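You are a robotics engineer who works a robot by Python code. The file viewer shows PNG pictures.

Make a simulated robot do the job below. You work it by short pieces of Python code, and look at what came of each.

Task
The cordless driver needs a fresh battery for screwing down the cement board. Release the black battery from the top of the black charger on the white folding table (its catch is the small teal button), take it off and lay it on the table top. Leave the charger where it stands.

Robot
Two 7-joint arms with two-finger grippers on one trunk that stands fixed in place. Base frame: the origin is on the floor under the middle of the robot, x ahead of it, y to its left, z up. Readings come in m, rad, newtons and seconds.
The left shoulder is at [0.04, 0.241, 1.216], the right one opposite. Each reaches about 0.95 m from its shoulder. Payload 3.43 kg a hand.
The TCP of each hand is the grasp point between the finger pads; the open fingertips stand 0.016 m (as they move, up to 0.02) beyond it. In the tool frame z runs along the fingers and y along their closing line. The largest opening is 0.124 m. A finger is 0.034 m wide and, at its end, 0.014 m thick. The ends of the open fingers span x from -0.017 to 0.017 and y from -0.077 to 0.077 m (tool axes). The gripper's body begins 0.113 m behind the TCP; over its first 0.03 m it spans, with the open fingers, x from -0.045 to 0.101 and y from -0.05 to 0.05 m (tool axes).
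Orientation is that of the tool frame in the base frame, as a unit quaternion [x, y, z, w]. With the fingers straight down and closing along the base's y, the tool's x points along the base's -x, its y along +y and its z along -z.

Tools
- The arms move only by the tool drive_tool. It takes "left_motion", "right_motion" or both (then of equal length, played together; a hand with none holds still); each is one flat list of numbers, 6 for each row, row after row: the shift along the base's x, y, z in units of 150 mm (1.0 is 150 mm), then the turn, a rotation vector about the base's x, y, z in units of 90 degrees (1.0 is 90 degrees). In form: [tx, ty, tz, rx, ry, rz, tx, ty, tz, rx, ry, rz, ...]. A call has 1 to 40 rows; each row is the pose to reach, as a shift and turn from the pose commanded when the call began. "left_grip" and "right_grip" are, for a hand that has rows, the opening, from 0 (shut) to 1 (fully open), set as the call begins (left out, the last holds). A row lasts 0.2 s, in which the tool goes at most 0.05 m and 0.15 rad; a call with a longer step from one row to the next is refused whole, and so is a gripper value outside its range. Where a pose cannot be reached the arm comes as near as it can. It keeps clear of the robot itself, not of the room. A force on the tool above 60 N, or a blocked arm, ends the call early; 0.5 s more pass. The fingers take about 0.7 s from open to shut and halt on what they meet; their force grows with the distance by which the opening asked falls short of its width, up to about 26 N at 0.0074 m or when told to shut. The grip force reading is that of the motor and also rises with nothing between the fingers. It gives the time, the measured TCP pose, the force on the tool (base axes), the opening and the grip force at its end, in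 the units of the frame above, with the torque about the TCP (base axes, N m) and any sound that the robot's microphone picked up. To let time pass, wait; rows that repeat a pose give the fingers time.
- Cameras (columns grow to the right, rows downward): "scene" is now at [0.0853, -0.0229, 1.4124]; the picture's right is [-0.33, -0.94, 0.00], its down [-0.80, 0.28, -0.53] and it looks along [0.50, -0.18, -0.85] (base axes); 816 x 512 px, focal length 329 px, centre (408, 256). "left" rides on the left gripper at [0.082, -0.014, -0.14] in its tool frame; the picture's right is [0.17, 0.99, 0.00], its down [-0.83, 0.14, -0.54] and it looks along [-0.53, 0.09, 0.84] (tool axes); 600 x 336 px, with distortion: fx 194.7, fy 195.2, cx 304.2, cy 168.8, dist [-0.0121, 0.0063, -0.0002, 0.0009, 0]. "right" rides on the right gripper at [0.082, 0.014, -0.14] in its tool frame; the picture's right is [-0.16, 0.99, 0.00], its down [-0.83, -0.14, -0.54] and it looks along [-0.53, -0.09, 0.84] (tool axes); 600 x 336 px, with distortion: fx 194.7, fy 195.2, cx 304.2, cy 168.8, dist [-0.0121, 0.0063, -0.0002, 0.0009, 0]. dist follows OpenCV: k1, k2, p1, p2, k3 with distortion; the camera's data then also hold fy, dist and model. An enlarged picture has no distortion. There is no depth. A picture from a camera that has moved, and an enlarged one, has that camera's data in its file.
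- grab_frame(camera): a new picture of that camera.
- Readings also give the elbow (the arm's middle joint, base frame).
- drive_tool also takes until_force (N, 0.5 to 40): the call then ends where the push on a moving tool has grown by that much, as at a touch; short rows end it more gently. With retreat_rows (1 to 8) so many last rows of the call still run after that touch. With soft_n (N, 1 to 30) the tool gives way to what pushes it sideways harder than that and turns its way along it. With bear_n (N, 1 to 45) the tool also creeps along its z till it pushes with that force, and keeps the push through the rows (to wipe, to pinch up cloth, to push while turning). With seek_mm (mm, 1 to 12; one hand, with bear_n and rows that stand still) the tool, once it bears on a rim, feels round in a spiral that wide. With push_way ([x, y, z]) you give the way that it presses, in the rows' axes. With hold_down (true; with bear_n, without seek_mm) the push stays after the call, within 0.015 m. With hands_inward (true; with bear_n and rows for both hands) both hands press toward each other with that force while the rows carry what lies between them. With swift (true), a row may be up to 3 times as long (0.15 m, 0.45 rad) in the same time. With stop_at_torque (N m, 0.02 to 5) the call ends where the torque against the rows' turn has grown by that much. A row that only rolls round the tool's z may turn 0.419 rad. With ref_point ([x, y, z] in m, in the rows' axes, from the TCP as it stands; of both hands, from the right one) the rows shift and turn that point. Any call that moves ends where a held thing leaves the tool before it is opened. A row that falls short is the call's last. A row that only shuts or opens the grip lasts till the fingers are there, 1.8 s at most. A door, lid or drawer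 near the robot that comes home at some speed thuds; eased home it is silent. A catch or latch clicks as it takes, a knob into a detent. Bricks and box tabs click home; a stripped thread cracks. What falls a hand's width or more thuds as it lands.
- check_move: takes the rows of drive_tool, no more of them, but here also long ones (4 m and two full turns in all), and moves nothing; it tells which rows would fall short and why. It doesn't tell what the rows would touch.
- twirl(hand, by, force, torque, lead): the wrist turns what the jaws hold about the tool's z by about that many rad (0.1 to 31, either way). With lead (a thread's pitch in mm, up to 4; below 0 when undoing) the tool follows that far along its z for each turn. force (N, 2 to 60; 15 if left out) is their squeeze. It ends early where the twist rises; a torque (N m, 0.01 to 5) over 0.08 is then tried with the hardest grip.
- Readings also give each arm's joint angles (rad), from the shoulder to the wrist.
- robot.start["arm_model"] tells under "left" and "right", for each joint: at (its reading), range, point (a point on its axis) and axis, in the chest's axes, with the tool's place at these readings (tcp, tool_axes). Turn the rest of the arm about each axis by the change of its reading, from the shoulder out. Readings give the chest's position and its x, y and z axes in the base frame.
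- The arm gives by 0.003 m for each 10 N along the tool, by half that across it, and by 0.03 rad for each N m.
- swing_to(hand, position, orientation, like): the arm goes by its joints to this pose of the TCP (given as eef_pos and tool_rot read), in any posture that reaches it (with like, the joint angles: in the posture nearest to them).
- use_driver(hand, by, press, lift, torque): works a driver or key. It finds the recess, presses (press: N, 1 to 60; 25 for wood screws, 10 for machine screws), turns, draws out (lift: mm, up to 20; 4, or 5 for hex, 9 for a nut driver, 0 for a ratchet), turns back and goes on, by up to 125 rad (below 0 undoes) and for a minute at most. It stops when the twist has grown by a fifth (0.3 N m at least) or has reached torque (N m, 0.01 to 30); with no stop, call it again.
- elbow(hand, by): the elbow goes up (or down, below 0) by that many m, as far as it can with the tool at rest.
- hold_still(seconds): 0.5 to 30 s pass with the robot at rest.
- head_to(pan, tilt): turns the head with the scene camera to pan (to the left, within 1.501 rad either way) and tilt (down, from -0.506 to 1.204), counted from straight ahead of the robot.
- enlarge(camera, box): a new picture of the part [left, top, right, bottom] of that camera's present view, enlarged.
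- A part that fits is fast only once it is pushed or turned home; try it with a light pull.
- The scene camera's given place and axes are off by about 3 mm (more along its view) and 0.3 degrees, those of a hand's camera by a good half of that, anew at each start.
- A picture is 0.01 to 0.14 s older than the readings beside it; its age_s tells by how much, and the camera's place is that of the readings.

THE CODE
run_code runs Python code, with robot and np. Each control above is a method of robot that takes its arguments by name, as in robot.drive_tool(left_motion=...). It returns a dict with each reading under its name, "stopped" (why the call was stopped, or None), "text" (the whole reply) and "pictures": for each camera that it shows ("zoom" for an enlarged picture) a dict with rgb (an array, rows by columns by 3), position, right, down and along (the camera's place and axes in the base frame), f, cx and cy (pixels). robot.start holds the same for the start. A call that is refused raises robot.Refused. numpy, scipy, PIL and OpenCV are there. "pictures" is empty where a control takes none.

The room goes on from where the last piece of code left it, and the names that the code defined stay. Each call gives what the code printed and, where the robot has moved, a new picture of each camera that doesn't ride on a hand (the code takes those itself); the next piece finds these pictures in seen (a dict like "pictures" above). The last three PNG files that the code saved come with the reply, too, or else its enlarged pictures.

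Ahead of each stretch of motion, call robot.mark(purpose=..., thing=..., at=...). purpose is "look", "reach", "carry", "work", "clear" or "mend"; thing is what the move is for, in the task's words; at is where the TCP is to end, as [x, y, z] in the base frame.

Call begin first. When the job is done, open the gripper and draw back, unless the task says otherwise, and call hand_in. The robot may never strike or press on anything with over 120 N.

Request:
begin()

```text
The code runs in /workdir/runs/start0.
time_s: 0.0
left_eef_pos: [0.4911, -0.0301, 0.9839]
left_tool_rot: [0.254, 0.967, 0.0, -0.001]
left_ft_force: [-0.6, -0.3, 0.1]
left_torque: [0.01, 0.0, 0.01]
left_grip_width: 0.124
left_grip_force: 0.0
left_joint angles: [1.504, 0.22, -1.45, 1.627, 2.21, -2.068, 1.587]
left_elbow: [0.4037, 0.2944, 1.1962]
right_eef_pos: [0.45, -0.5106, 1.0481]
right_tool_rot: [0.255, 0.967, 0.0, 0.0]
right_ft_force: [0.1, -0.2, -0.7]
right_torque: [-0.01, -0.01, 0.02]
right_grip_width: 0.1243
right_grip_force: 0.1
right_joint angles: [1.36, -0.157, 1.112, 1.752, 0.553, 2.717, 0.977]
right_elbow: [0.3998, -0.2114, 1.1532]
chest position: [0.0001, 0.0006, 1.2146]
chest axes: [[1.0, 0.0, 0.0], [0.0, 1.0, 0.0], [0.0, 0.0, 1.0]]
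head pan, tilt: [-0.337, 1.007]
at 0 s; pictures: scene
```

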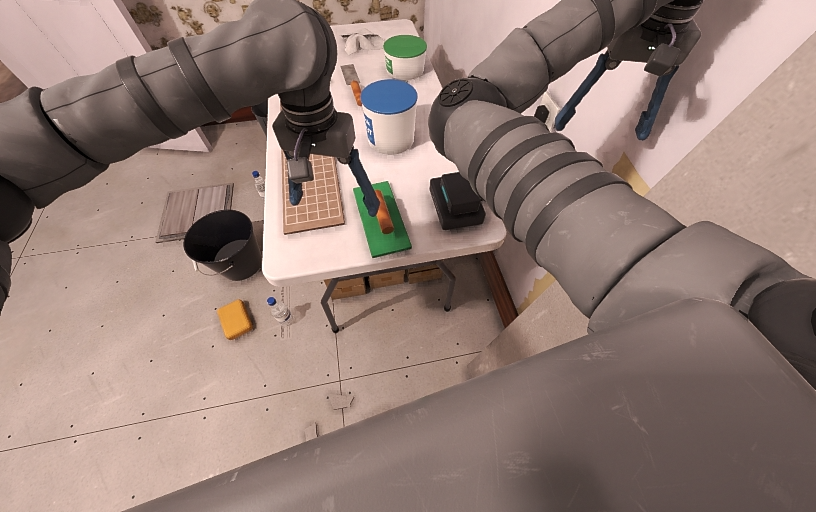

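```python
from PIL import Image
print(robot.start.keys())
print(robot.start['arm_model'])
r=robot.enlarge(camera='scene', box=[400,150,520,250])
z=r['pictures']['zoom']; print({k:v for k,v in z.items() if k!='rgb'}, z['rgb'].shape)
Image.fromarray(z['rgb']).save('z.png')
for c in ['left','right']:
    r=robot.grab_frame(camera=c)
    p=r['pictures'][c]; print({k:v for k,v in p.items() if k!='rgb'})
    Image.fromarray(p['rgb']).resize((1200,672),Image.LANCZOS).save(c+'.png')
```

```text
dict_keys(['stopped', 'text', 'time_s', 'left_eef_pos', 'left_tool_rot', 'left_ft_force', 'left_torque', 'left_grip_width', 'left_grip_force', 'left_joint angles', 'left_elbow', 'right_eef_pos', 'right_tool_rot', 'right_ft_force', 'right_torque', 'right_grip_width', 'right_grip_force', 'right_joint angles', 'right_elbow', 'chest position', 'chest axes', 'head pan, tilt', 'pictures', 'arm_model'])
{'left': {'at': [1.50395, 0.21991, -1.45107, 1.627, 2.21011, -2.06856, 1.58616], 'range': [[-1.15192, 2.96706], [-0.40143, 2.56563], [-2.56563, 2.56563], [0.03491, 2.51327], [-2.86234, 2.86234], [-2.86234, 2.86234], [-3.00197, 3.00197]], 'point': [[0.04, 0.1683, 0.0], [0.04, 0.2412, 0.0], [0.147, 0.2652, -0.0072], [0.4037, 0.2909, -0.0206], [0.4524, 0.1917, -0.0109], [0.4907, -0.03, 0.0136], [0.4907, -0.03, -0.0414]], 'axis': [[0.0, -1.0, 0.0], [0.0668, 0.0, 0.9978], [-0.9737, -0.2181, 0.0652], [-0.0403, -0.1166, -0.9924], [-0.169, 0.9796, -0.1083], [-0.7481, 0.4367, 0.4997], [-0.0004, 0.0004, 1.0]], 'slides': [False, False, False, False, False, False, False], 'tcp': [0.4908, -0.0301, -0.2314], 'tool_axes': [[-0.8713, 0.4908, -0.0005], [0.4908, 0.8713, -0.0001], [0.0004, -0.0004, -1.0]]}, 'right': {'at': [1.35961, -0.15691, 1.11265, 1.75231, 0.55275, 2.71748, 0.97808], 'range': [[-1.15192, 2.96706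], [-0.40143, 2.56563], [-2.56563, 2.56563], [0.03491, 2.51327], [-2.86234, 2.86234], [-2.86234, 2.86234], [-3.00197, 3.00197]], 'point': [[0.04, -0.1684, 0.0], [0.04, -0.2413, 0.0], [0.1461, -0.2241, -0.0228], [0.4009, -0.2117, -0.0633], [0.4374, -0.3076, -0.0212], [0.449, -0.5112, 0.077], [0.4491, -0.5112, 0.022]], 'axis': [[0.0, -1.0, 0.0], [-0.2097, 0.0, -0.9778], [0.9658, 0.1563, -0.2071], [-0.1205, -0.4369, -0.8914], [0.0516, -0.8995, 0.4338], [0.3877, -0.7747, -0.4995], [0.0004, -0.0007, -1.0]], 'slides': [False, False, False, False, False, False, False], 'tcp': [0.4491, -0.5113, -0.168], 'tool_axes': [[-0.8708, 0.4917, -0.0007], [0.4917, 0.8708, -0.0004], [0.0004, -0.0007, -1.0]]}}
{'position': array([ 0.0853, -0.0229,  1.4124]), 'right': array([-0.3304, -0.9438,  0.    ]), 'down': array([-0.7977,  0.2793, -0.5345]), 'along': array([ 0.5045, -0.1766, -0.8452]), 'f': 1685.7, 'cx': 141.8, 'cy': 542.7, 'age_s': 0.038} (512, 816, 3)
{'position': array([ 0.4113, -0.0015,  1.1251]), 'right': array([ 3.400e-01,  9.404e-01, -4.000e-04]), 'down': array([ 0.7921, -0.2861,  0.5393]), 'along': array([ 0.507 , -0.1837, -0.8422]), 'f': 194.7, 'cx': 304.2, 'cy': 168.8, 'fy': 195.2, 'dist': array([-0.0121,  0.0063, -0.0002,  0.0009,  0.    ]), 'model': 'radial', 'age_s': 0.045}
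{'position': array([ 0.3844, -0.4583,  1.1873]), 'right': array([6.286e-01, 7.778e-01, 1.000e-04]), 'down': array([ 0.6545, -0.5291,  0.5402]), 'along': array([ 0.4201, -0.3394, -0.8416]), 'f': 194.7, 'cx': 304.2, 'cy': 168.8, 'fy': 195.2, 'dist': array([-0.0121,  0.0063, -0.0002,  0.0009,  0.    ]), 'model': 'radial', 'age_s': 0.033}
at 0 s; pictures: z.png, left.png, right.png
```

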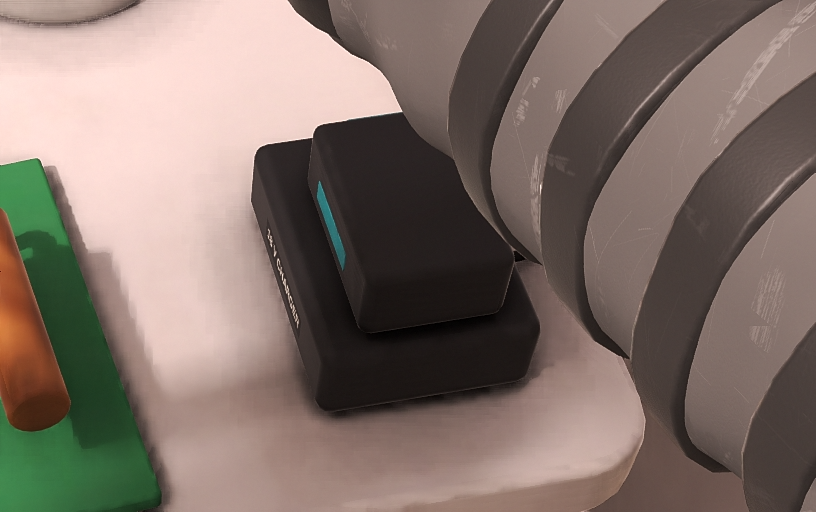

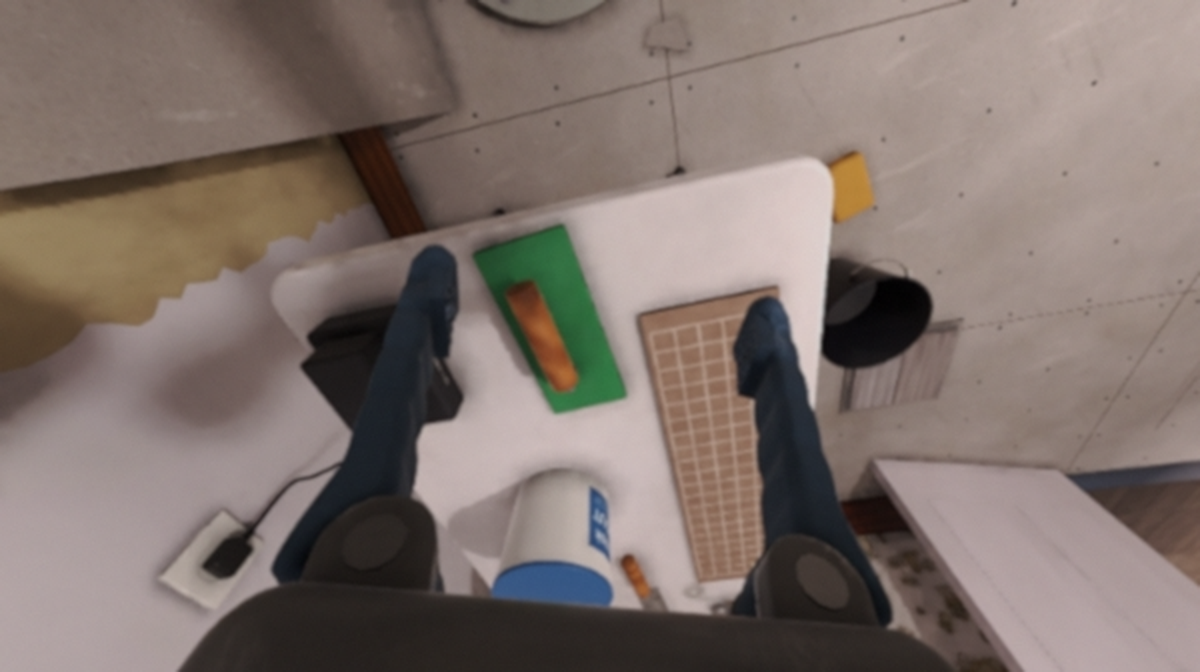

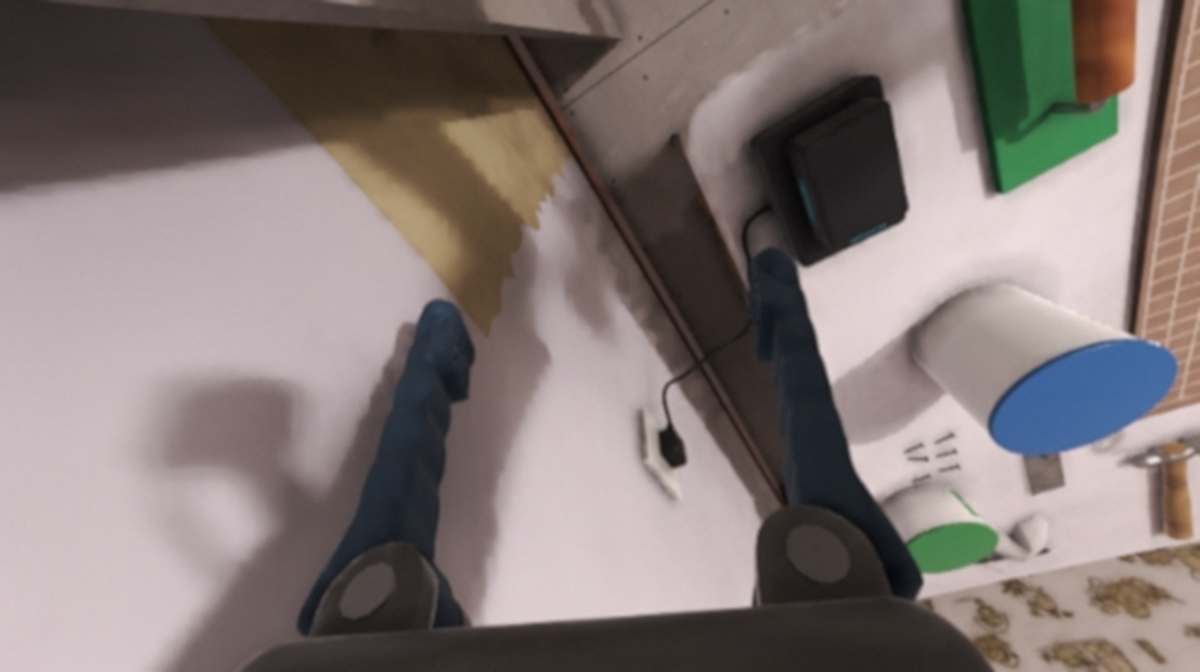

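```python
def enl(cam,box,name):
    r=robot.enlarge(camera=cam, box=box)
    z=r['pictures']['zoom']; print({k:v for k,v in z.items() if k!='rgb'}, z['rgb'].shape)
    Image.fromarray(z['rgb']).save(name); return z
def bright(z,name,g=0.55):
    Image.fromarray((255*(z['rgb']/255.)**g).astype('uint8')).save(name)
zr=enl('right',[355,25,475,145],'zr.png'); bright(zr,'zr.png')
zl=enl('left',[135,135,250,230],'zl.png'); bright(zl,'zl.png')
zs=enl('scene',[415,160,500,235],'zs.png'); bright(zs,'zs.png')
```

```text
{'position': array([ 0.3844, -0.4583,  1.1873]), 'right': array([6.286e-01, 7.778e-01, 1.000e-04]), 'down': array([ 0.6545, -0.5291,  0.5402]), 'along': array([ 0.4201, -0.3394, -0.8416]), 'f': 537.2, 'cx': -6.5, 'cy': 397.2, 'age_s': 0.033} (332, 600, 3)
{'position': array([ 0.4113, -0.0015,  1.1251]), 'right': array([ 3.400e-01,  9.404e-01, -4.000e-04]), 'down': array([ 0.7921, -0.2861,  0.5393]), 'along': array([ 0.507 , -0.1837, -0.8422]), 'f': 677.2, 'cx': 691.0, 'cy': 117.8, 'age_s': 0.045} (332, 600, 3)
{'position': array([ 0.0853, -0.0229,  1.4124]), 'right': array([-0.3304, -0.9438,  0.    ]), 'down': array([-0.7977,  0.2793, -0.5345]), 'along': array([ 0.5045, -0.1766, -0.8452]), 'f': 2247.6, 'cx': 70.1, 'cy': 655.4, 'age_s': 0.038} (512, 816, 3)
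at 0 s; pictures: zr.png, zl.png, zs.png
```

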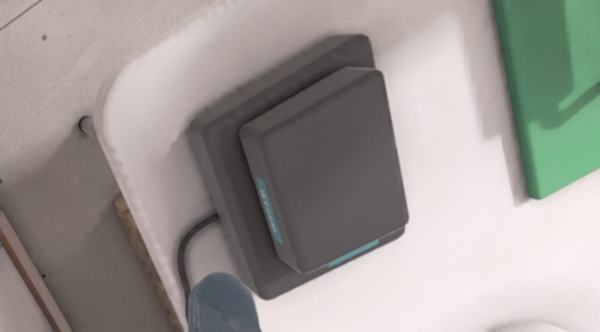

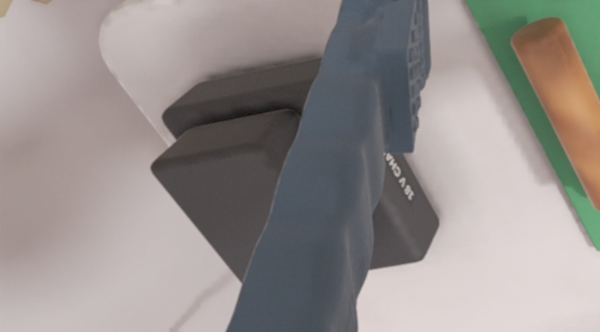

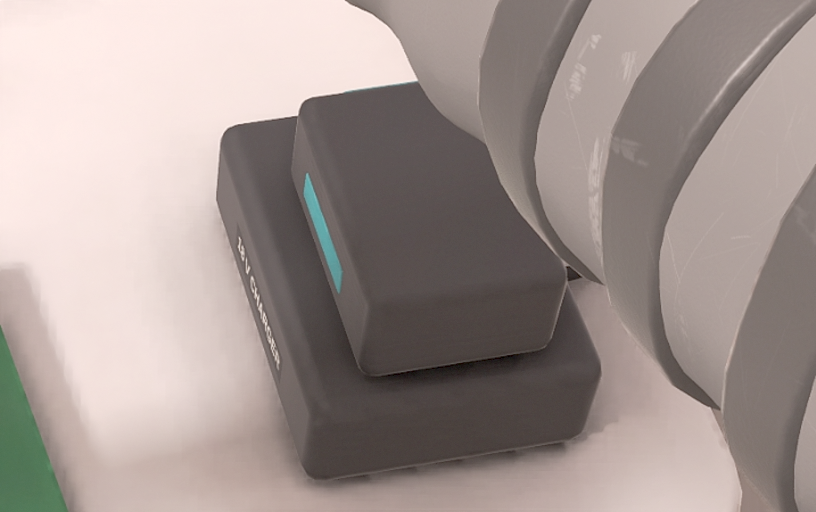

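```python
import cv2
from scipy.spatial.transform import Rotation as R
def ray(p,u,v):
    if 'dist' in p and p.get('dist') is not None:
        K=np.array([[p['f'],0,p['cx']],[0,p.get('fy',p['f']),p['cy']],[0,0,1]])
        x,y=cv2.undistortPoints(np.array([[[u,v]]],float),K,np.array(p['dist'],float))[0,0]
    else:
        x=(u-p['cx'])/p['f']; y=(v-p['cy'])/p['f']
    d=x*np.array(p['right'])+y*np.array(p['down'])+np.array(p['along'])
    return np.array(p['position']),d/np.linalg.norm(d)
def tri(*obs):
    A=np.zeros((3,3));b=np.zeros(3);rs=[]
    for p,u,v in obs:
        o,d=ray(p,u,v);M=np.eye(3)-np.outer(d,d);A+=M;b+=M@o;rs.append((o,M))
    X=np.linalg.solve(A,b)
    return X.round(4),[round(float(np.linalg.norm(M@(X-o))),4) for o,M in rs]
def onz(p,u,v,z):
    o,d=ray(p,u,v);return (o+d*(z-o[2])/d[2]).round(4)
def proj(p,X):
    d=np.array(X)-p['position'];z=d@p['along'];x=d@p['right']/z;y=d@p['down']/z
    return np.array([p['cx']+p['f']*x,p['cy']+p.get('fy',p['f'])*y])
print('bat near-left top',tri((zs,367,298),(zr,378,72)))
print('bat near-right top',tri((zs,563,268),(zr,254,136),(zl,154,167)))
print('bat far-left top',tri((zs,305,100),(zr,407,222)))
print('bat near-right bottom',tri((zs,548,348),(zr,240,129)))
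print('ch near-left top',tri((zs,312,418),(zr,366,38)))
print('ch near-right top',tri((zs,598,370),(zr,200,132),(zl,165,115)))
print('ch far-left top',tri((zs,224,129),(zr,404,233),(zl,422,260)))
print('ch far-left bot',tri((zs,217,200),(zl,439,222)))
print('ch near-right bot',tri((zs,583,437),(zr,190,126)))
sc=robot.start['pictures']['scene']
pl=robot.grab_frame(camera='left')['pictures']['left'];pr=robot.grab_frame(camera='right')['pictures']['right']
print('green far right',tri((sc,389,181),(pl,556/2,412/2),(pr,1000/2,192/2)))
print('green near right',tri((sc,411,248),(pl,474/2,254/2)))
print('green near left',tri((sc,372,256),(pl,563/2,225/2)))
print('tile near right',tri((sc,344,223),(pl,640/2,316/2)))
```

```text
bat near-left top (array([ 0.5346, -0.29  ,  0.8258]), [0.0036, 0.0036])
bat near-right top (array([ 0.5228, -0.3592,  0.8246]), [0.0057, 0.0048, 0.0014])
bat far-left top (array([ 0.6301, -0.305 ,  0.8278]), [0.0015, 0.0015])
bat near-right bottom (array([ 0.5215, -0.3574,  0.7911]), [0.001, 0.001])
ch near-left top (array([ 0.5275, -0.2699,  0.7797]), [0.0014, 0.0014])
ch near-right top (array([ 0.5108, -0.3757,  0.7802]), [0.0036, 0.0023, 0.0016])
ch far-left top (array([ 0.6654, -0.2907,  0.7843]), [0.0026, 0.0008, 0.0019])
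ch far-left bot (array([ 0.6583, -0.2849,  0.7548]), [0.0018, 0.0018])
ch near-right bot (array([ 0.5106, -0.3745,  0.7468]), [0.0002, 0.0002])
green far right (array([ 0.7241, -0.1894,  0.7514]), [0.0047, 0.0035, 0.0014])
green near right (array([ 0.4959, -0.1741,  0.7562]), [0.0002, 0.0002])
green near left (array([ 0.497 , -0.0779,  0.7681]), [0.001, 0.001])
tile near right (array([ 0.6115, -0.0394,  0.7699]), [0.0007, 0.0007])
at 0 s; pictures: none, as the robot has not moved
```

```python
def stretch(z,name,lo=0,hi=110,g=0.8,s=1):
    a=np.clip((z['rgb'].astype(float)-lo)/(hi-lo),0,1)**g
    im=Image.fromarray((255*a).astype('uint8'))
    if s!=1: im=im.resize((im.width*s,im.height*s),Image.LANCZOS)
    im.save(name)
z1=enl('scene',[425,168,495,232],'a.png'); stretch(z1,'a.png',s=2)
z2=enl('right',[372,35,460,135],'b.png'); stretch(z2,'b.png',s=2)
z3=enl('left',[145,145,235,215],'c.png'); stretch(z3,'c.png',s=2)
```

```text
{'position': array([ 0.0853, -0.0229,  1.4124]), 'right': array([-0.3304, -0.9438,  0.    ]), 'down': array([-0.7977,  0.2793, -0.5345]), 'along': array([ 0.5045, -0.1766, -0.8452]), 'f': 2633.9, 'cx': -8.0, 'cy': 704.0, 'age_s': 0.038} (512, 816, 3)
{'position': array([ 0.3844, -0.4583,  1.1873]), 'right': array([6.286e-01, 7.778e-01, 1.000e-04]), 'down': array([ 0.6545, -0.5291,  0.5402]), 'along': array([ 0.4201, -0.3394, -0.8416]), 'f': 644.7, 'cx': -71.1, 'cy': 443.5, 'age_s': 0.033} (332, 600, 3)
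{'position': array([ 0.4113, -0.0015,  1.1251]), 'right': array([ 3.400e-01,  9.404e-01, -4.000e-04]), 'down': array([ 0.7921, -0.2861,  0.5393]), 'along': array([ 0.507 , -0.1837, -0.8422]), 'f': 918.8, 'cx': 842.2, 'cy': 112.6, 'age_s': 0.045} (332, 600, 3)
at 0 s; pictures: a.png, b.png, c.png
```

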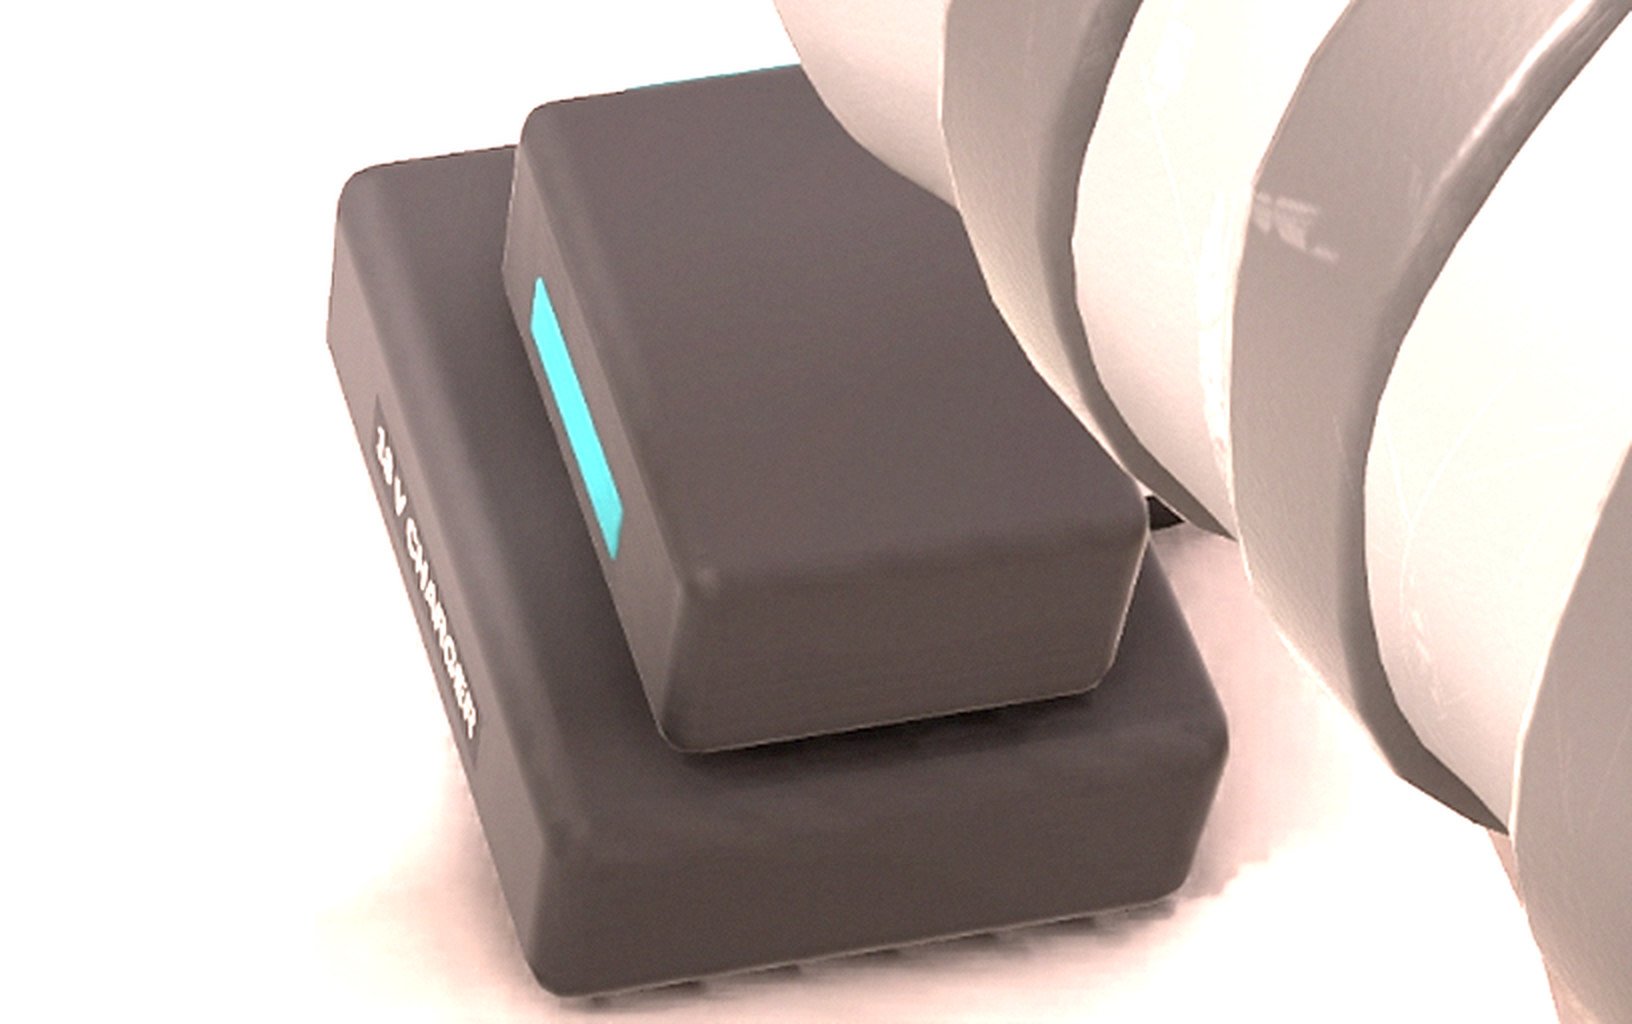

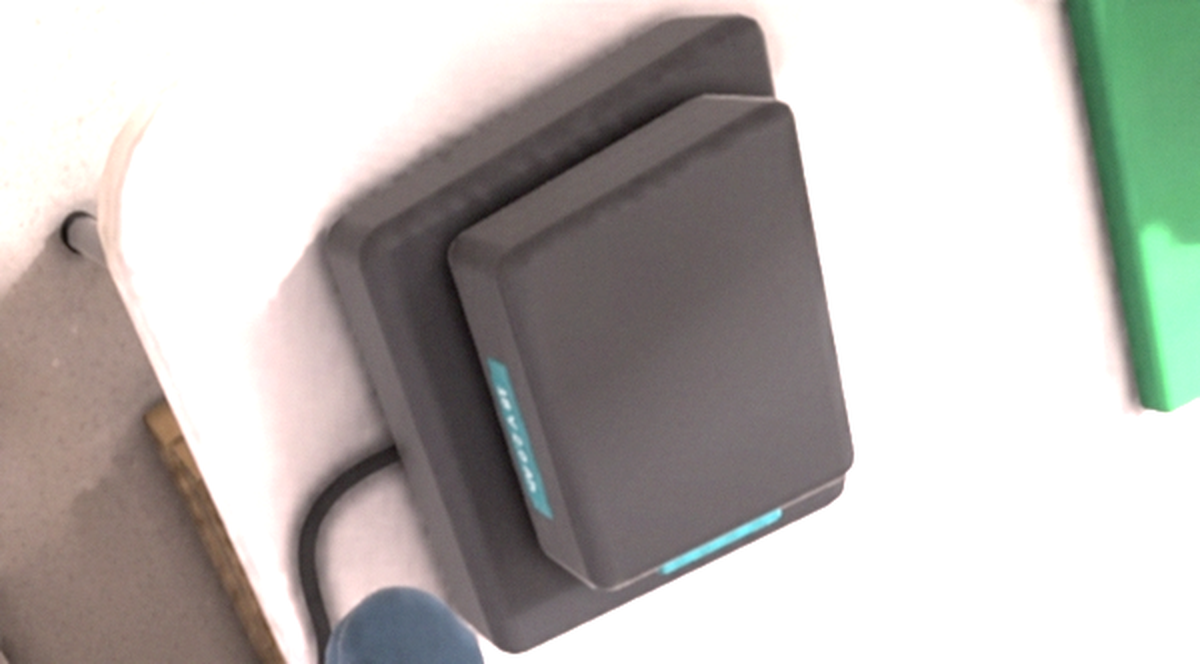

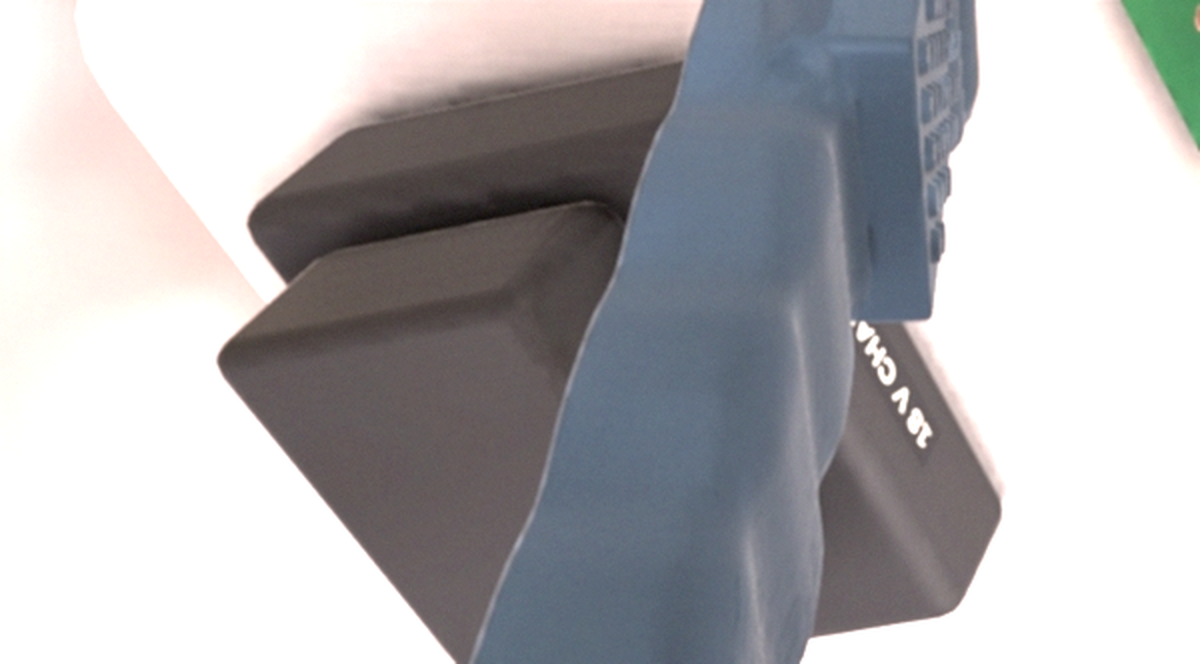

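```python
from scipy.optimize import least_squares
def h(p,pts): return [(p,(u+.5)/2-.5,(v+.5)/2-.5) for u,v in pts]
bat_obs=h(z1,[(560,99),(620,91),(530,108),(518,150),(505,250),(504,280),(540,385),(600,560),(655,720),(680,750),(750,742),(900,718),(1080,693),(1108,675),(1125,620),(1147,530)])\
 +h(z2,[(460,236),(570,172),(690,100),(740,95),(780,100),(797,130),(825,300),(852,450),(845,472),(800,495),(640,575),(605,590),(570,570),(545,548),(500,415),(452,270)])\
 +h(z3,[(217,360),(260,312),(320,258),(400,237),(570,203),(280,440),(440,643)])
ch_obs=h(z1,[(370,166),(500,147),(345,182),(335,250),(327,330),(360,450),(440,700),(525,970),(560,996),(700,976),(1000,929),(1160,903),(1185,880),(1210,810),(1228,745),(1200,660),(1160,565)])\
 +h(z2,[(345,215),(500,115),(660,22),(720,14),(755,22),(770,70),(843,495),(720,560),(540,645),(510,653),(470,625),(330,240),(395,450)])\
 +h(z3,[(247,222),(290,175),(345,132),(450,110),(660,64),(280,278),(930,375),(995,495),(1001,515),(980,565),(950,612),(830,634)])
def sdfray(o,d,c,yaw,half,r):
    Rm=R.from_euler('z',yaw).as_matrix()
    t0=(c-o)@d; t=t0+np.linspace(-.12,.12,1201)
    P=(o+t[:,None]*d-c)@Rm
    q=np.abs(P)-(half-r)
    s=np.linalg.norm(np.maximum(q,0),axis=1)+np.minimum(q.max(1),0)-r
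    return s.min()
def fit(bat_obs,ch_obs,cams,sig):
    br=[(next(i for i,c in enumerate(cams) if c is p),)+ray(p,u,v) for p,u,v in bat_obs]
    cr=[(next(i for i,c in enumerate(cams) if c is p),)+ray(p,u,v) for p,u,v in ch_obs]
    def res(x):
        yaw=x[0];out=[]
        cp=x[15:].reshape(-1,6)
        for rs,k in((br,1),(cr,8)):
            for i,o,d in rs:
                out.append(sdfray(o+cp[i,:3],R.from_rotvec(cp[i,3:]).apply(d),x[k:k+3],yaw,x[k+3:k+6],x[k+6])/0.0005)
        for i,s in enumerate(sig):
            out+=list(cp[i,:3]/(0.003*s))+list(cp[i,3:]/(0.005*s))
        return np.array(out)
    x0=np.r_[-0.15,0.578,-0.332,0.81,0.055,0.037,0.02,0.005,0.587,-0.333,0.765,0.075,0.055,0.02,0.006,np.zeros(6*len(cams))]
    s=least_squares(res,x0,x_scale=0.001,loss='soft_l1',diff_step=None)
    x=s.x
    np.set_printoptions(precision=4,suppress=True,linewidth=150)
    print('yaw',np.degrees(x[0]));print('bat c',x[1:4],'size',2*x[4:7],'r',x[7]);print('ch c',x[8:11],'size',2*x[11:14],'r',x[14]);print(x[15:].reshape(-1,6));print(np.abs(s.fun).max(),np.std(s.fun))
    return x
X=fit(bat_obs,ch_obs,[z1,z2,z3],[1,.6,.6])
print('button left',tri((z1,628/2,89/2),(z2,783/2,517/2)))
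print(onz(z2,783/2,517/2,0.82),onz(z2,664/2,575/2,0.82))
# wall, table
print('plug',tri((pl,228/2,556/2),(pr,672/2,446/2)))
print('table',[onz(sc,u,v,0.745) for u,v in [(265,275),(280,279),(490,243),(504,232),(420,22),(270,100)]])
print('tub lid',tri((sc,389,96),(pr,1083/2,397/2)), onz(sc,389,153,0.745))
print('green',[onz(sc,u,v,0.757) for u,v in [(389,181),(411,248),(372,256),(354,188)]])
print('handle',tri((sc,386,228),(pl,522/2,290/2)),tri((sc,379,192),(pl,566/2,386/2)))
```

```text
yaw -7.835153118906359
bat c [ 0.575  -0.3313  0.8081] size [0.104  0.071  0.0397] r 0.004811197493328011
ch c [ 0.5866 -0.3328  0.7648] size [0.1492 0.1096 0.0444] r 0.008401579604381149
[[-0.0012 -0.0011 -0.0015 -0.0025  0.003   0.003 ]
 [-0.0003  0.0001 -0.0003  0.0001  0.0007 -0.0005]
 [ 0.0007  0.0002  0.0008  0.0004 -0.0006 -0.0004]]
2.354097472831813 0.6186805286818464
button left (array([ 0.6347, -0.3227,  0.8231]), [0.0004, 0.0004])
[ 0.6363 -0.3217  0.82  ] [ 0.6318 -0.3544  0.82  ]
plug (array([ 0.7166, -0.6279,  0.8605]), [0.0006, 0.0006])
table [array([0.5439, 0.1672, 0.745 ]), array([0.5218, 0.1358, 0.745 ]), array([ 0.4527, -0.3652,  0.745 ]), array([ 0.4713, -0.4138,  0.745 ]), array([ 1.605 , -0.6104,  0.745 ]), array([1.2365, 0.0748, 0.745 ])]
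tub lid (array([ 0.8908, -0.2511,  0.8917]), [0.0027, 0.0027]) [ 0.8464 -0.2292  0.745 ]
green [array([ 0.7243, -0.1912,  0.757 ]), array([ 0.4955, -0.1741,  0.757 ]), array([ 0.5045, -0.0798,  0.757 ]), array([ 0.7306, -0.0938,  0.757 ])]
handle (array([ 0.5251, -0.1235,  0.8191]), [0.0015, 0.0015]) (array([ 0.6651, -0.1459,  0.7839]), [0.0036, 0.0036])
at 0 s; pictures: none, as the robot has not moved
```

```python
f1=enl('scene',[540,10,720,150],'a.png'); bright(f1,'a.png',0.7)
f2=enl('scene',[260,90,420,240],'b.png'); bright(f2,'b.png',0.7)
f3=enl('left',[170,110,260,200],'c.png'); bright(f3,'c.png',0.7)
yaw=X[0]; U=np.array([np.cos(yaw),np.sin(yaw),0]); V=np.array([-np.sin(yaw),np.cos(yaw),0]); W=np.array([0,0,1.])
BC=X[1:4].copy(); CC=X[8:11].copy()
st=robot.start
cur={'left':(np.array(st['left_eef_pos']),R.from_quat(st['left_tool_rot'])),'right':(np.array(st['right_eef_pos']),R.from_quat(st['right_tool_rot']))}
def row(hand,p,Rr):
    p0,R0=cur[hand]
    return list((np.array(p)-p0)/0.15)+list((Rr*R0.inv()).as_rotvec()/(np.pi/2))
def frame(y,z):
    z=z/np.linalg.norm(z); y=y-(y@z)*z; y/=np.linalg.norm(y)
    return R.from_matrix(np.c_[np.cross(y,z),y,z])
G=BC+0.003*U+0.005*W
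for sgn in (1,-1):
  for t in (0,15):
    z=-W*np.cos(np.radians(t))+V*np.sin(np.radians(t))
    Rr=frame(sgn*U,z)
    rows=row('right',G-0.08*z,Rr)+row('right',G,Rr)+row('right',G+0.09*U,Rr)+row('right',[0.69,-0.24,0.77],Rr)
    r=robot.check_move(right_motion=rows)
    print(sgn,t,Rr.as_matrix()[:,0],r['text'])
P=CC-0.02*U+0.055*V; P[2]=0.80
for t in (30,40):
    z=-W*np.cos(np.radians(t))-V*np.sin(np.radians(t))
    for fw in (0,0.2,0.35):
        Rl=frame(V*np.cos(np.radians(t))-W*np.sin(np.radians(t)),z+fw*U)
        r=robot.check_move(left_motion=row('left',P,Rl)); print(t,fw,r['text'])
print(r.keys())
```

```text
{'position': array([ 0.0853, -0.0229,  1.4124]), 'right': array([-0.3304, -0.9438,  0.    ]), 'down': array([-0.7977,  0.2793, -0.5345]), 'along': array([ 0.5045, -0.1766, -0.8452]), 'f': 1204.1, 'cx': -403.9, 'cy': 899.7, 'age_s': 0.038} (512, 816, 3)
{'position': array([ 0.0853, -0.0229,  1.4124]), 'right': array([-0.3304, -0.9438,  0.    ]), 'down': array([-0.7977,  0.2793, -0.5345]), 'along': array([ 0.5045, -0.1766, -0.8452]), 'f': 1123.8, 'cx': 640.1, 'cy': 566.6, 'age_s': 0.038} (512, 816, 3)
{'position': array([ 0.4113, -0.0015,  1.1251]), 'right': array([ 0.34  ,  0.9404, -0.0004]), 'down': array([ 0.7921, -0.2861,  0.5393]), 'along': array([ 0.507 , -0.1837, -0.8422]), 'f': 715.6, 'cx': 629.6, 'cy': 216.8, 'age_s': 0.045} (332, 600, 3)
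1 0 [0.1363 0.9907 0.    ] right hand would fall short: row 2, 3, 4 (row 2: joint 6, 7 at its end (1 is at the shoulder); short by 0.041 m and 0.0 rad; another posture of the arm reaches the last pose)
1 15 [0.1317 0.9569 0.2588] right hand would fall short: row 2, 3, 4 (row 2: joint 6, 7 at its end (1 is at the shoulder); short by 0.006 m and 0.0 rad; another posture of the arm reaches the last pose)
-1 0 [-0.1363 -0.9907 -0.    ] every row is in reach
-1 15 [-0.1317 -0.9569 -0.2588] every row is in reach
30 0 left hand would fall short: row 1 (row 1: the arm would meet the robot's body; short by 0.018 m and 0.035 rad; no clear posture reaches the last pose from here; it does with the tool turned by [-0.07, -0.454, 0.262] rad about the base axes)
30 0.2 every row is in reach
30 0.35 every row is in reach
40 0 every row is in reach
40 0.2 every row is in reach
40 0.35 every row is in reach
dict_keys(['stopped', 'text', 'every row is in reach', 'pictures'])
at 0 s; pictures: scene, a.png, b.png, c.png
```

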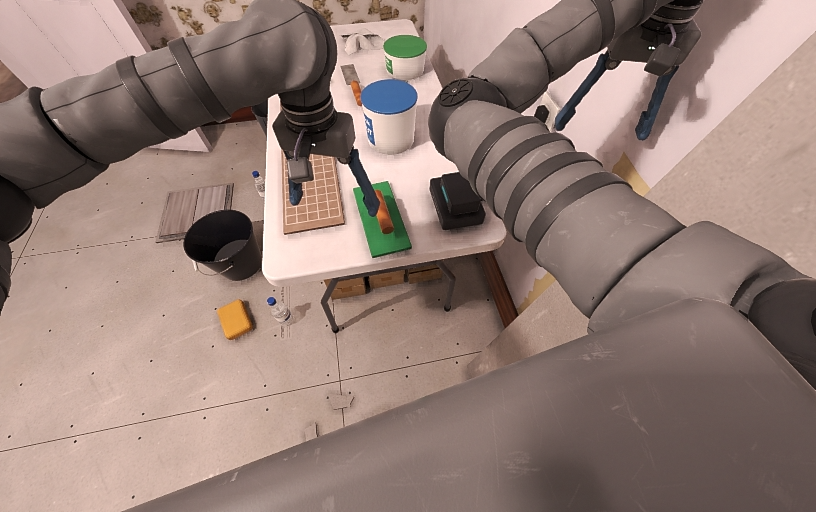

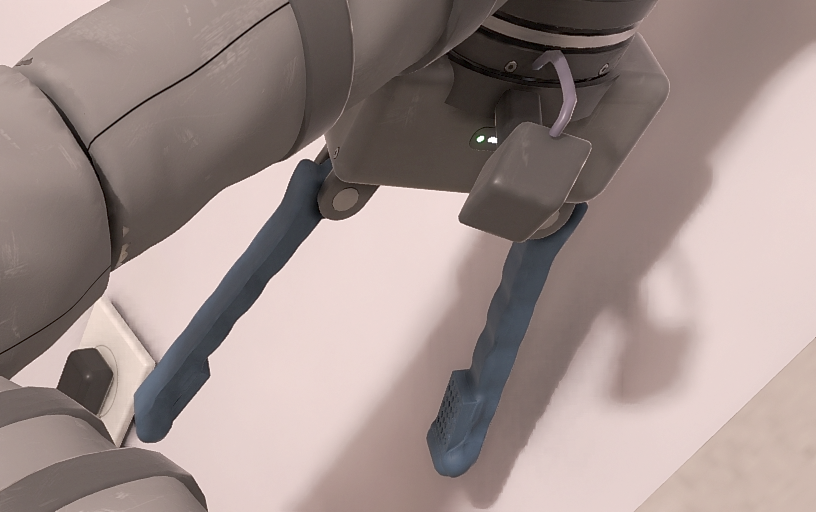

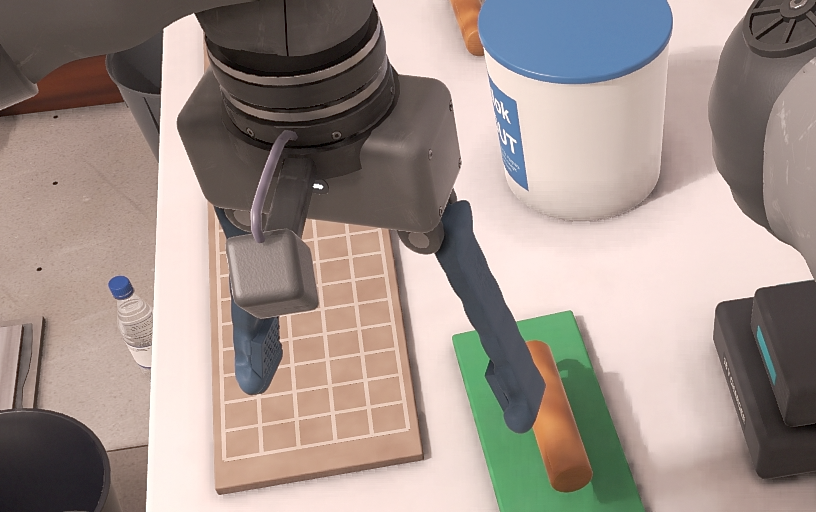

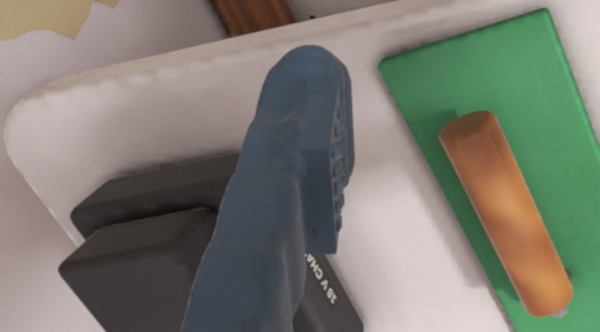

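```python
def totool(hand,P): 
    p0,R0=cur[hand]; return R0.inv().apply(np.array(P)-p0).round(4)
def ontoolx(hand,p,u,v,x):
    o,d=ray(p,u,v); p0,R0=cur[hand]; o=R0.inv().apply(o-p0); d=R0.inv().apply(d)
    return (o+d*(x-o[0])/d[0]).round(4)
print('heel',totool('left',tri((f3,333,252),(f2,485,375))[0]),tri((f3,333,252),(f2,485,375))[1])
print('tip',totool('left',tri((f3,312,46),(f2,520,433))[0]),tri((f3,312,46),(f2,520,433))[1])
for n,(u,v,x) in dict(heelFar=(455,372,-0.012),heelNear=(470,372,-0.012),front=(428,440,0.012),tip=(452,476,0),pivL=(345,200,0.015),heelL=(210,375,0.012),heelL2=(207,358,-0.012),tipL=(150,441,0)).items():
    print(n,ontoolx('right',f1,u,v,x))
g1=enl('scene',[622,100,668,146],'a.png'); stretch(g1,'a.png',hi=160)
g2=enl('right',[195,140,255,210],'b.png'); stretch(g2,'b.png',hi=160,s=2)
g3=enl('left',[350,140,410,210],'c.png'); stretch(g3,'c.png',hi=160,s=2)
```

```text
heel [ 0.0033 -0.0558 -0.0264] [0.0079, 0.0079]
tip [ 0.0212 -0.0725  0.0055] [0.0008, 0.0008]
heelFar [-0.012  -0.0584 -0.0222]
heelNear [-0.012  -0.0646 -0.0229]
front [ 0.012  -0.0533 -0.0022]
tip [ 0.     -0.081   0.0235]
pivL [ 0.015   0.0363 -0.1052]
heelL [ 0.012   0.0544 -0.023 ]
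heelL2 [-0.012   0.0509 -0.0164]
tipL [0.     0.0633 0.0227]
{'position': array([ 0.0853, -0.0229,  1.4124]), 'right': array([-0.3304, -0.9438,  0.    ]), 'down': array([-0.7977,  0.2793, -0.5345]), 'along': array([ 0.5045, -0.1766, -0.8452]), 'f': 3664.5, 'cx': -2229.9, 'cy': 1736.3, 'age_s': 0.038} (512, 816, 3)
{'position': array([ 0.3844, -0.4583,  1.1873]), 'right': array([0.6286, 0.7778, 0.0001]), 'down': array([ 0.6545, -0.5291,  0.5402]), 'along': array([ 0.4201, -0.3394, -0.8416]), 'f': 920.9, 'cx': 676.2, 'cy': 136.3, 'age_s': 0.033} (332, 600, 3)
{'position': array([ 0.4113, -0.0015,  1.1251]), 'right': array([ 0.34  ,  0.9404, -0.0004]), 'down': array([ 0.7921, -0.2861,  0.5393]), 'along': array([ 0.507 , -0.1837, -0.8422]), 'f': 923.1, 'cx': -60.0, 'cy': 136.3, 'age_s': 0.045} (332, 600, 3)
at 0 s; pictures: a.png, b.png, c.png
```

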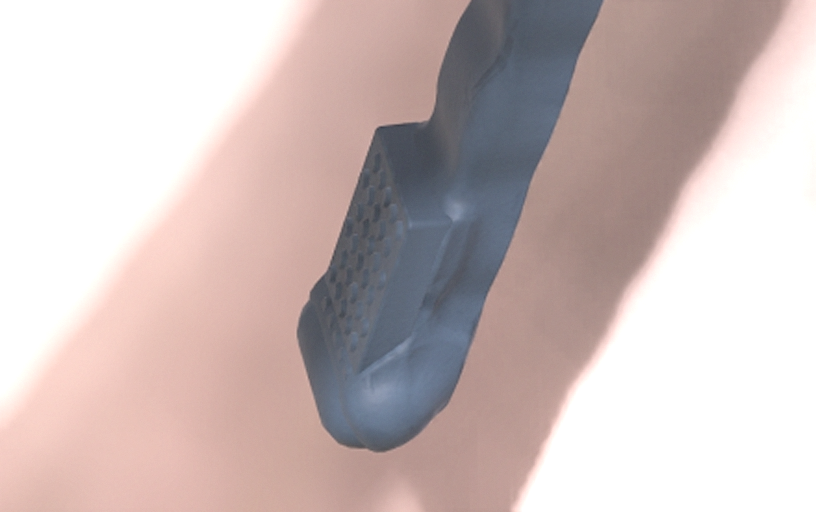

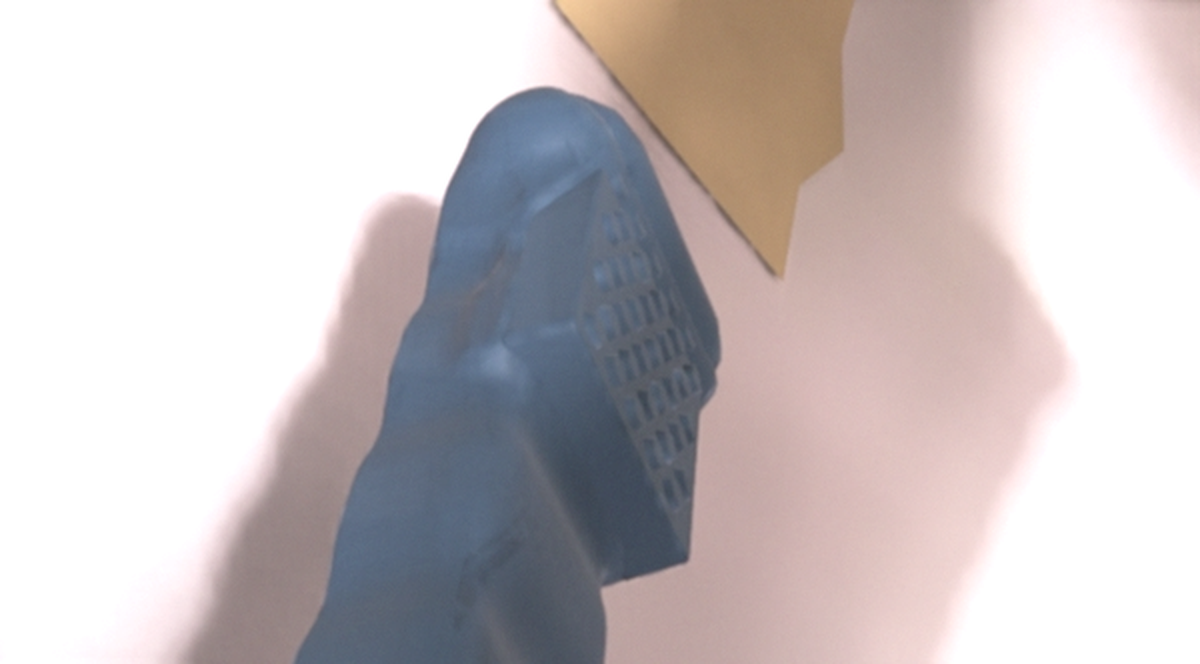

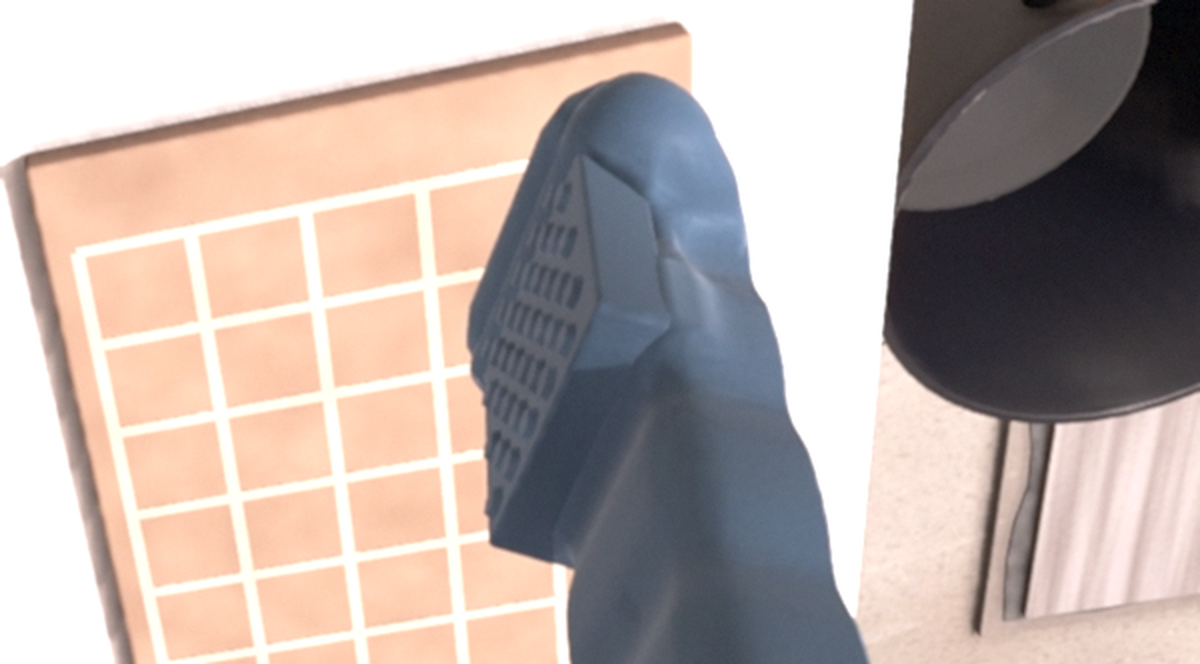

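```python
for n,a,b in [('heel far',(377,128),(688,560)),('heel near',(409,222),(578,328)),('front near',(359,374),(601,172)),('front far',(327,275),(700,410))]:
    P_,e=tri((g1,*a),(g2,b[0]/2,b[1]/2)); print(n,totool('right',P_),e)
print('board floor corner',tri((sc,467,378),(pl,455/2,108/2),(pr,620/2,38/2)))
print('board edge rays',[onz(sc,816,90,z) for z in (0.8,1.0,1.1,1.2)])
# board's far edge as intersection of two planes
def plane(p,a,b):
    o,d1=ray(p,*a);_,d2=ray(p,*b);n=np.cross(d1,d2);return n/np.linalg.norm(n),o
n1,o1=plane(f1,(636,510),(815,338)); n2,o2=plane(pl,(0,190/2),(340/2,133/2))
for z in (0,0.8,1.0,1.2):
    print(np.linalg.solve(np.array([n1,n2,[0,0,1]]),[n1@o1,n2@o2,z]))
```

```text
heel far [-0.0084 -0.0563 -0.0247] [0.0009, 0.0009]
heel near [ 0.0152 -0.0561 -0.025 ] [0.0008, 0.0008]
front near [ 0.0153 -0.0635  0.0005] [0.0007, 0.0007]
front far [-0.0122 -0.0651  0.0025] [0.0009, 0.0009]
board floor corner (array([ 0.31  , -0.3737, -0.0439]), [0.0196, 0.0178, 0.011])
board edge rays [array([ 0.6143, -1.6049,  0.8   ]), array([ 0.4415, -1.0883,  1.    ]), array([ 0.3551, -0.8299,  1.1   ]), array([ 0.2688, -0.5716,  1.2   ])]
[ 0.3295 -0.3647  0.    ]
[ 0.3124 -0.4797  0.8   ]
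[ 0.3081 -0.5085  1.    ]
[ 0.3038 -0.5372  1.2   ]
at 0 s; pictures: none, as the robot has not moved
```

```python
print('handle far end',tri((sc,379,192),(pr,1103/2,85/2)))
def prof(n,a=0.25):
    t=(np.arange(n)+.5)/n; v=np.minimum(1,np.minimum(t,1-t)/a); s=np.cumsum(v); return s/s[-1]
def path(hand,p,Rr,n,via=None):
    p0,R0=cur[hand]; rv=(Rr*R0.inv()).as_rotvec(); out=[]
    p=np.array(p,float)
    for s in prof(n):
        q=p0+(p-p0)*s if via is None else (1-s)**2*p0+2*s*(1-s)*np.array(via)+s*s*p
        out+=list((q-p0)/0.15)+list(rv*s/(np.pi/2))
    return [float(x) for x in out]
def show(r):
    print('stopped:',r['stopped'])
    for k in r:
        if k.startswith(('left_','right_','time','sound')): print(' ',k,r[k])
RR=frame(-U,-W)
t=np.radians(40); zl_=-W*np.cos(t)-V*np.sin(t)
RL=frame(V*np.cos(t)-W*np.sin(t),zl_+0.08*U)
print(RL.as_matrix())
GR=BC+0.003*U; GR[2]=0.875
PL=CC-0.025*U+0.068*V; PL[2]=0.795
PL0=PL+0.03*V+0.045*W
n=19
rm=path('right',GR,RR,n,via=[GR[0]-0.01,GR[1]-0.015,1.03]); lm=path('left',PL0,RL,n,via=[0.55,-0.17,0.95])
print(GR,PL0)
c=robot.check_move(left_motion=lm,right_motion=rm); print(c['text'])
```

```text
handle far end (array([ 0.6403, -0.1432,  0.8098]), [0.0036, 0.0036])
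[[-0.9945  0.1044 -0.0083]
 [ 0.0851  0.7589 -0.6456]
 [-0.0611 -0.6428 -0.7636]]
[ 0.5779 -0.3317  0.875 ] [ 0.5752 -0.2323  0.84  ]
every row is in reach
at 0 s; pictures: scene
```

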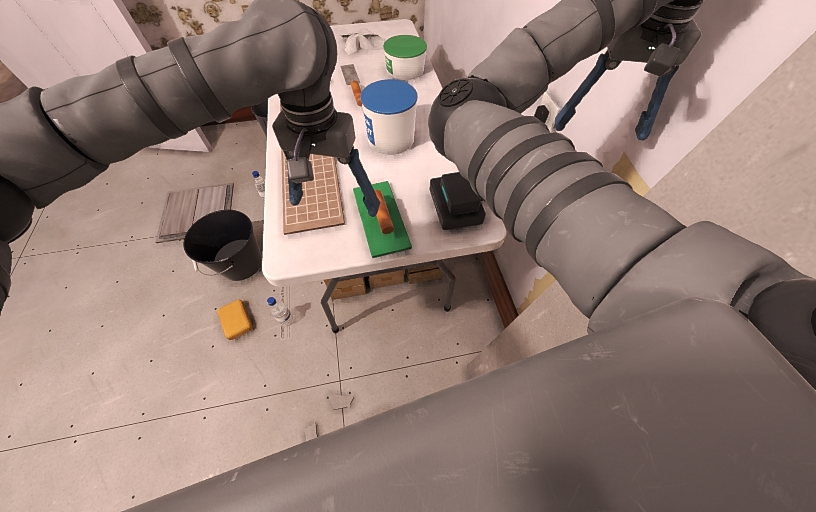

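```python
robot.mark(purpose='reach',thing='black battery (right hand) and black charger (left hand)',at=[float(x) for x in GR])
r=robot.drive_tool(left_motion=lm,right_motion=rm,left_grip=0.16,right_grip=1.0)
show(r)
cur['right']=(GR.copy(),RR);cur['left']=(PL0.copy(),RL)
print(r['pictures'].keys())
def hands():
    out={}
    for c in ['left','right']:
        p=robot.grab_frame(camera=c)['pictures'][c]; out[c]=p
        Image.fromarray((255*(p['rgb']/255.)**0.65).astype('uint8')).resize((1200,672),Image.LANCZOS).save(c+'.png')
    return out
H=hands()
```

```text
stopped: None
  time_s 5.7
  left_eef_pos [0.5742, -0.2342, 0.8411]
  left_tool_rot [0.05, 0.937, -0.344, 0.014]
  left_ft_force [-0.8, -0.2, 1.2]
  left_torque [0.02, -0.01, 0.0]
  left_grip_width 0.0193
  left_grip_force 0.1
  left_joint angles [1.021, -0.103, -1.133, 0.949, 1.672, -1.253, 1.038]
  left_elbow [0.3554, 0.1777, 1.0374]
  right_eef_pos [0.5776, -0.3326, 0.8745]
  right_tool_rot [-0.658, 0.753, -0.001, -0.001]
  right_ft_force [0.0, 0.6, 0.4]
  right_torque [-0.01, 0.0, -0.05]
  right_grip_width 0.1243
  right_grip_force 0.1
  right_joint angles [1.927, -0.312, 2.449, 1.506, 0.791, 1.038, 0.571]
  right_elbow [0.3813, -0.1478, 1.3159]
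dict_keys([])
at 6 s; pictures: scene, left.png, right.png
```

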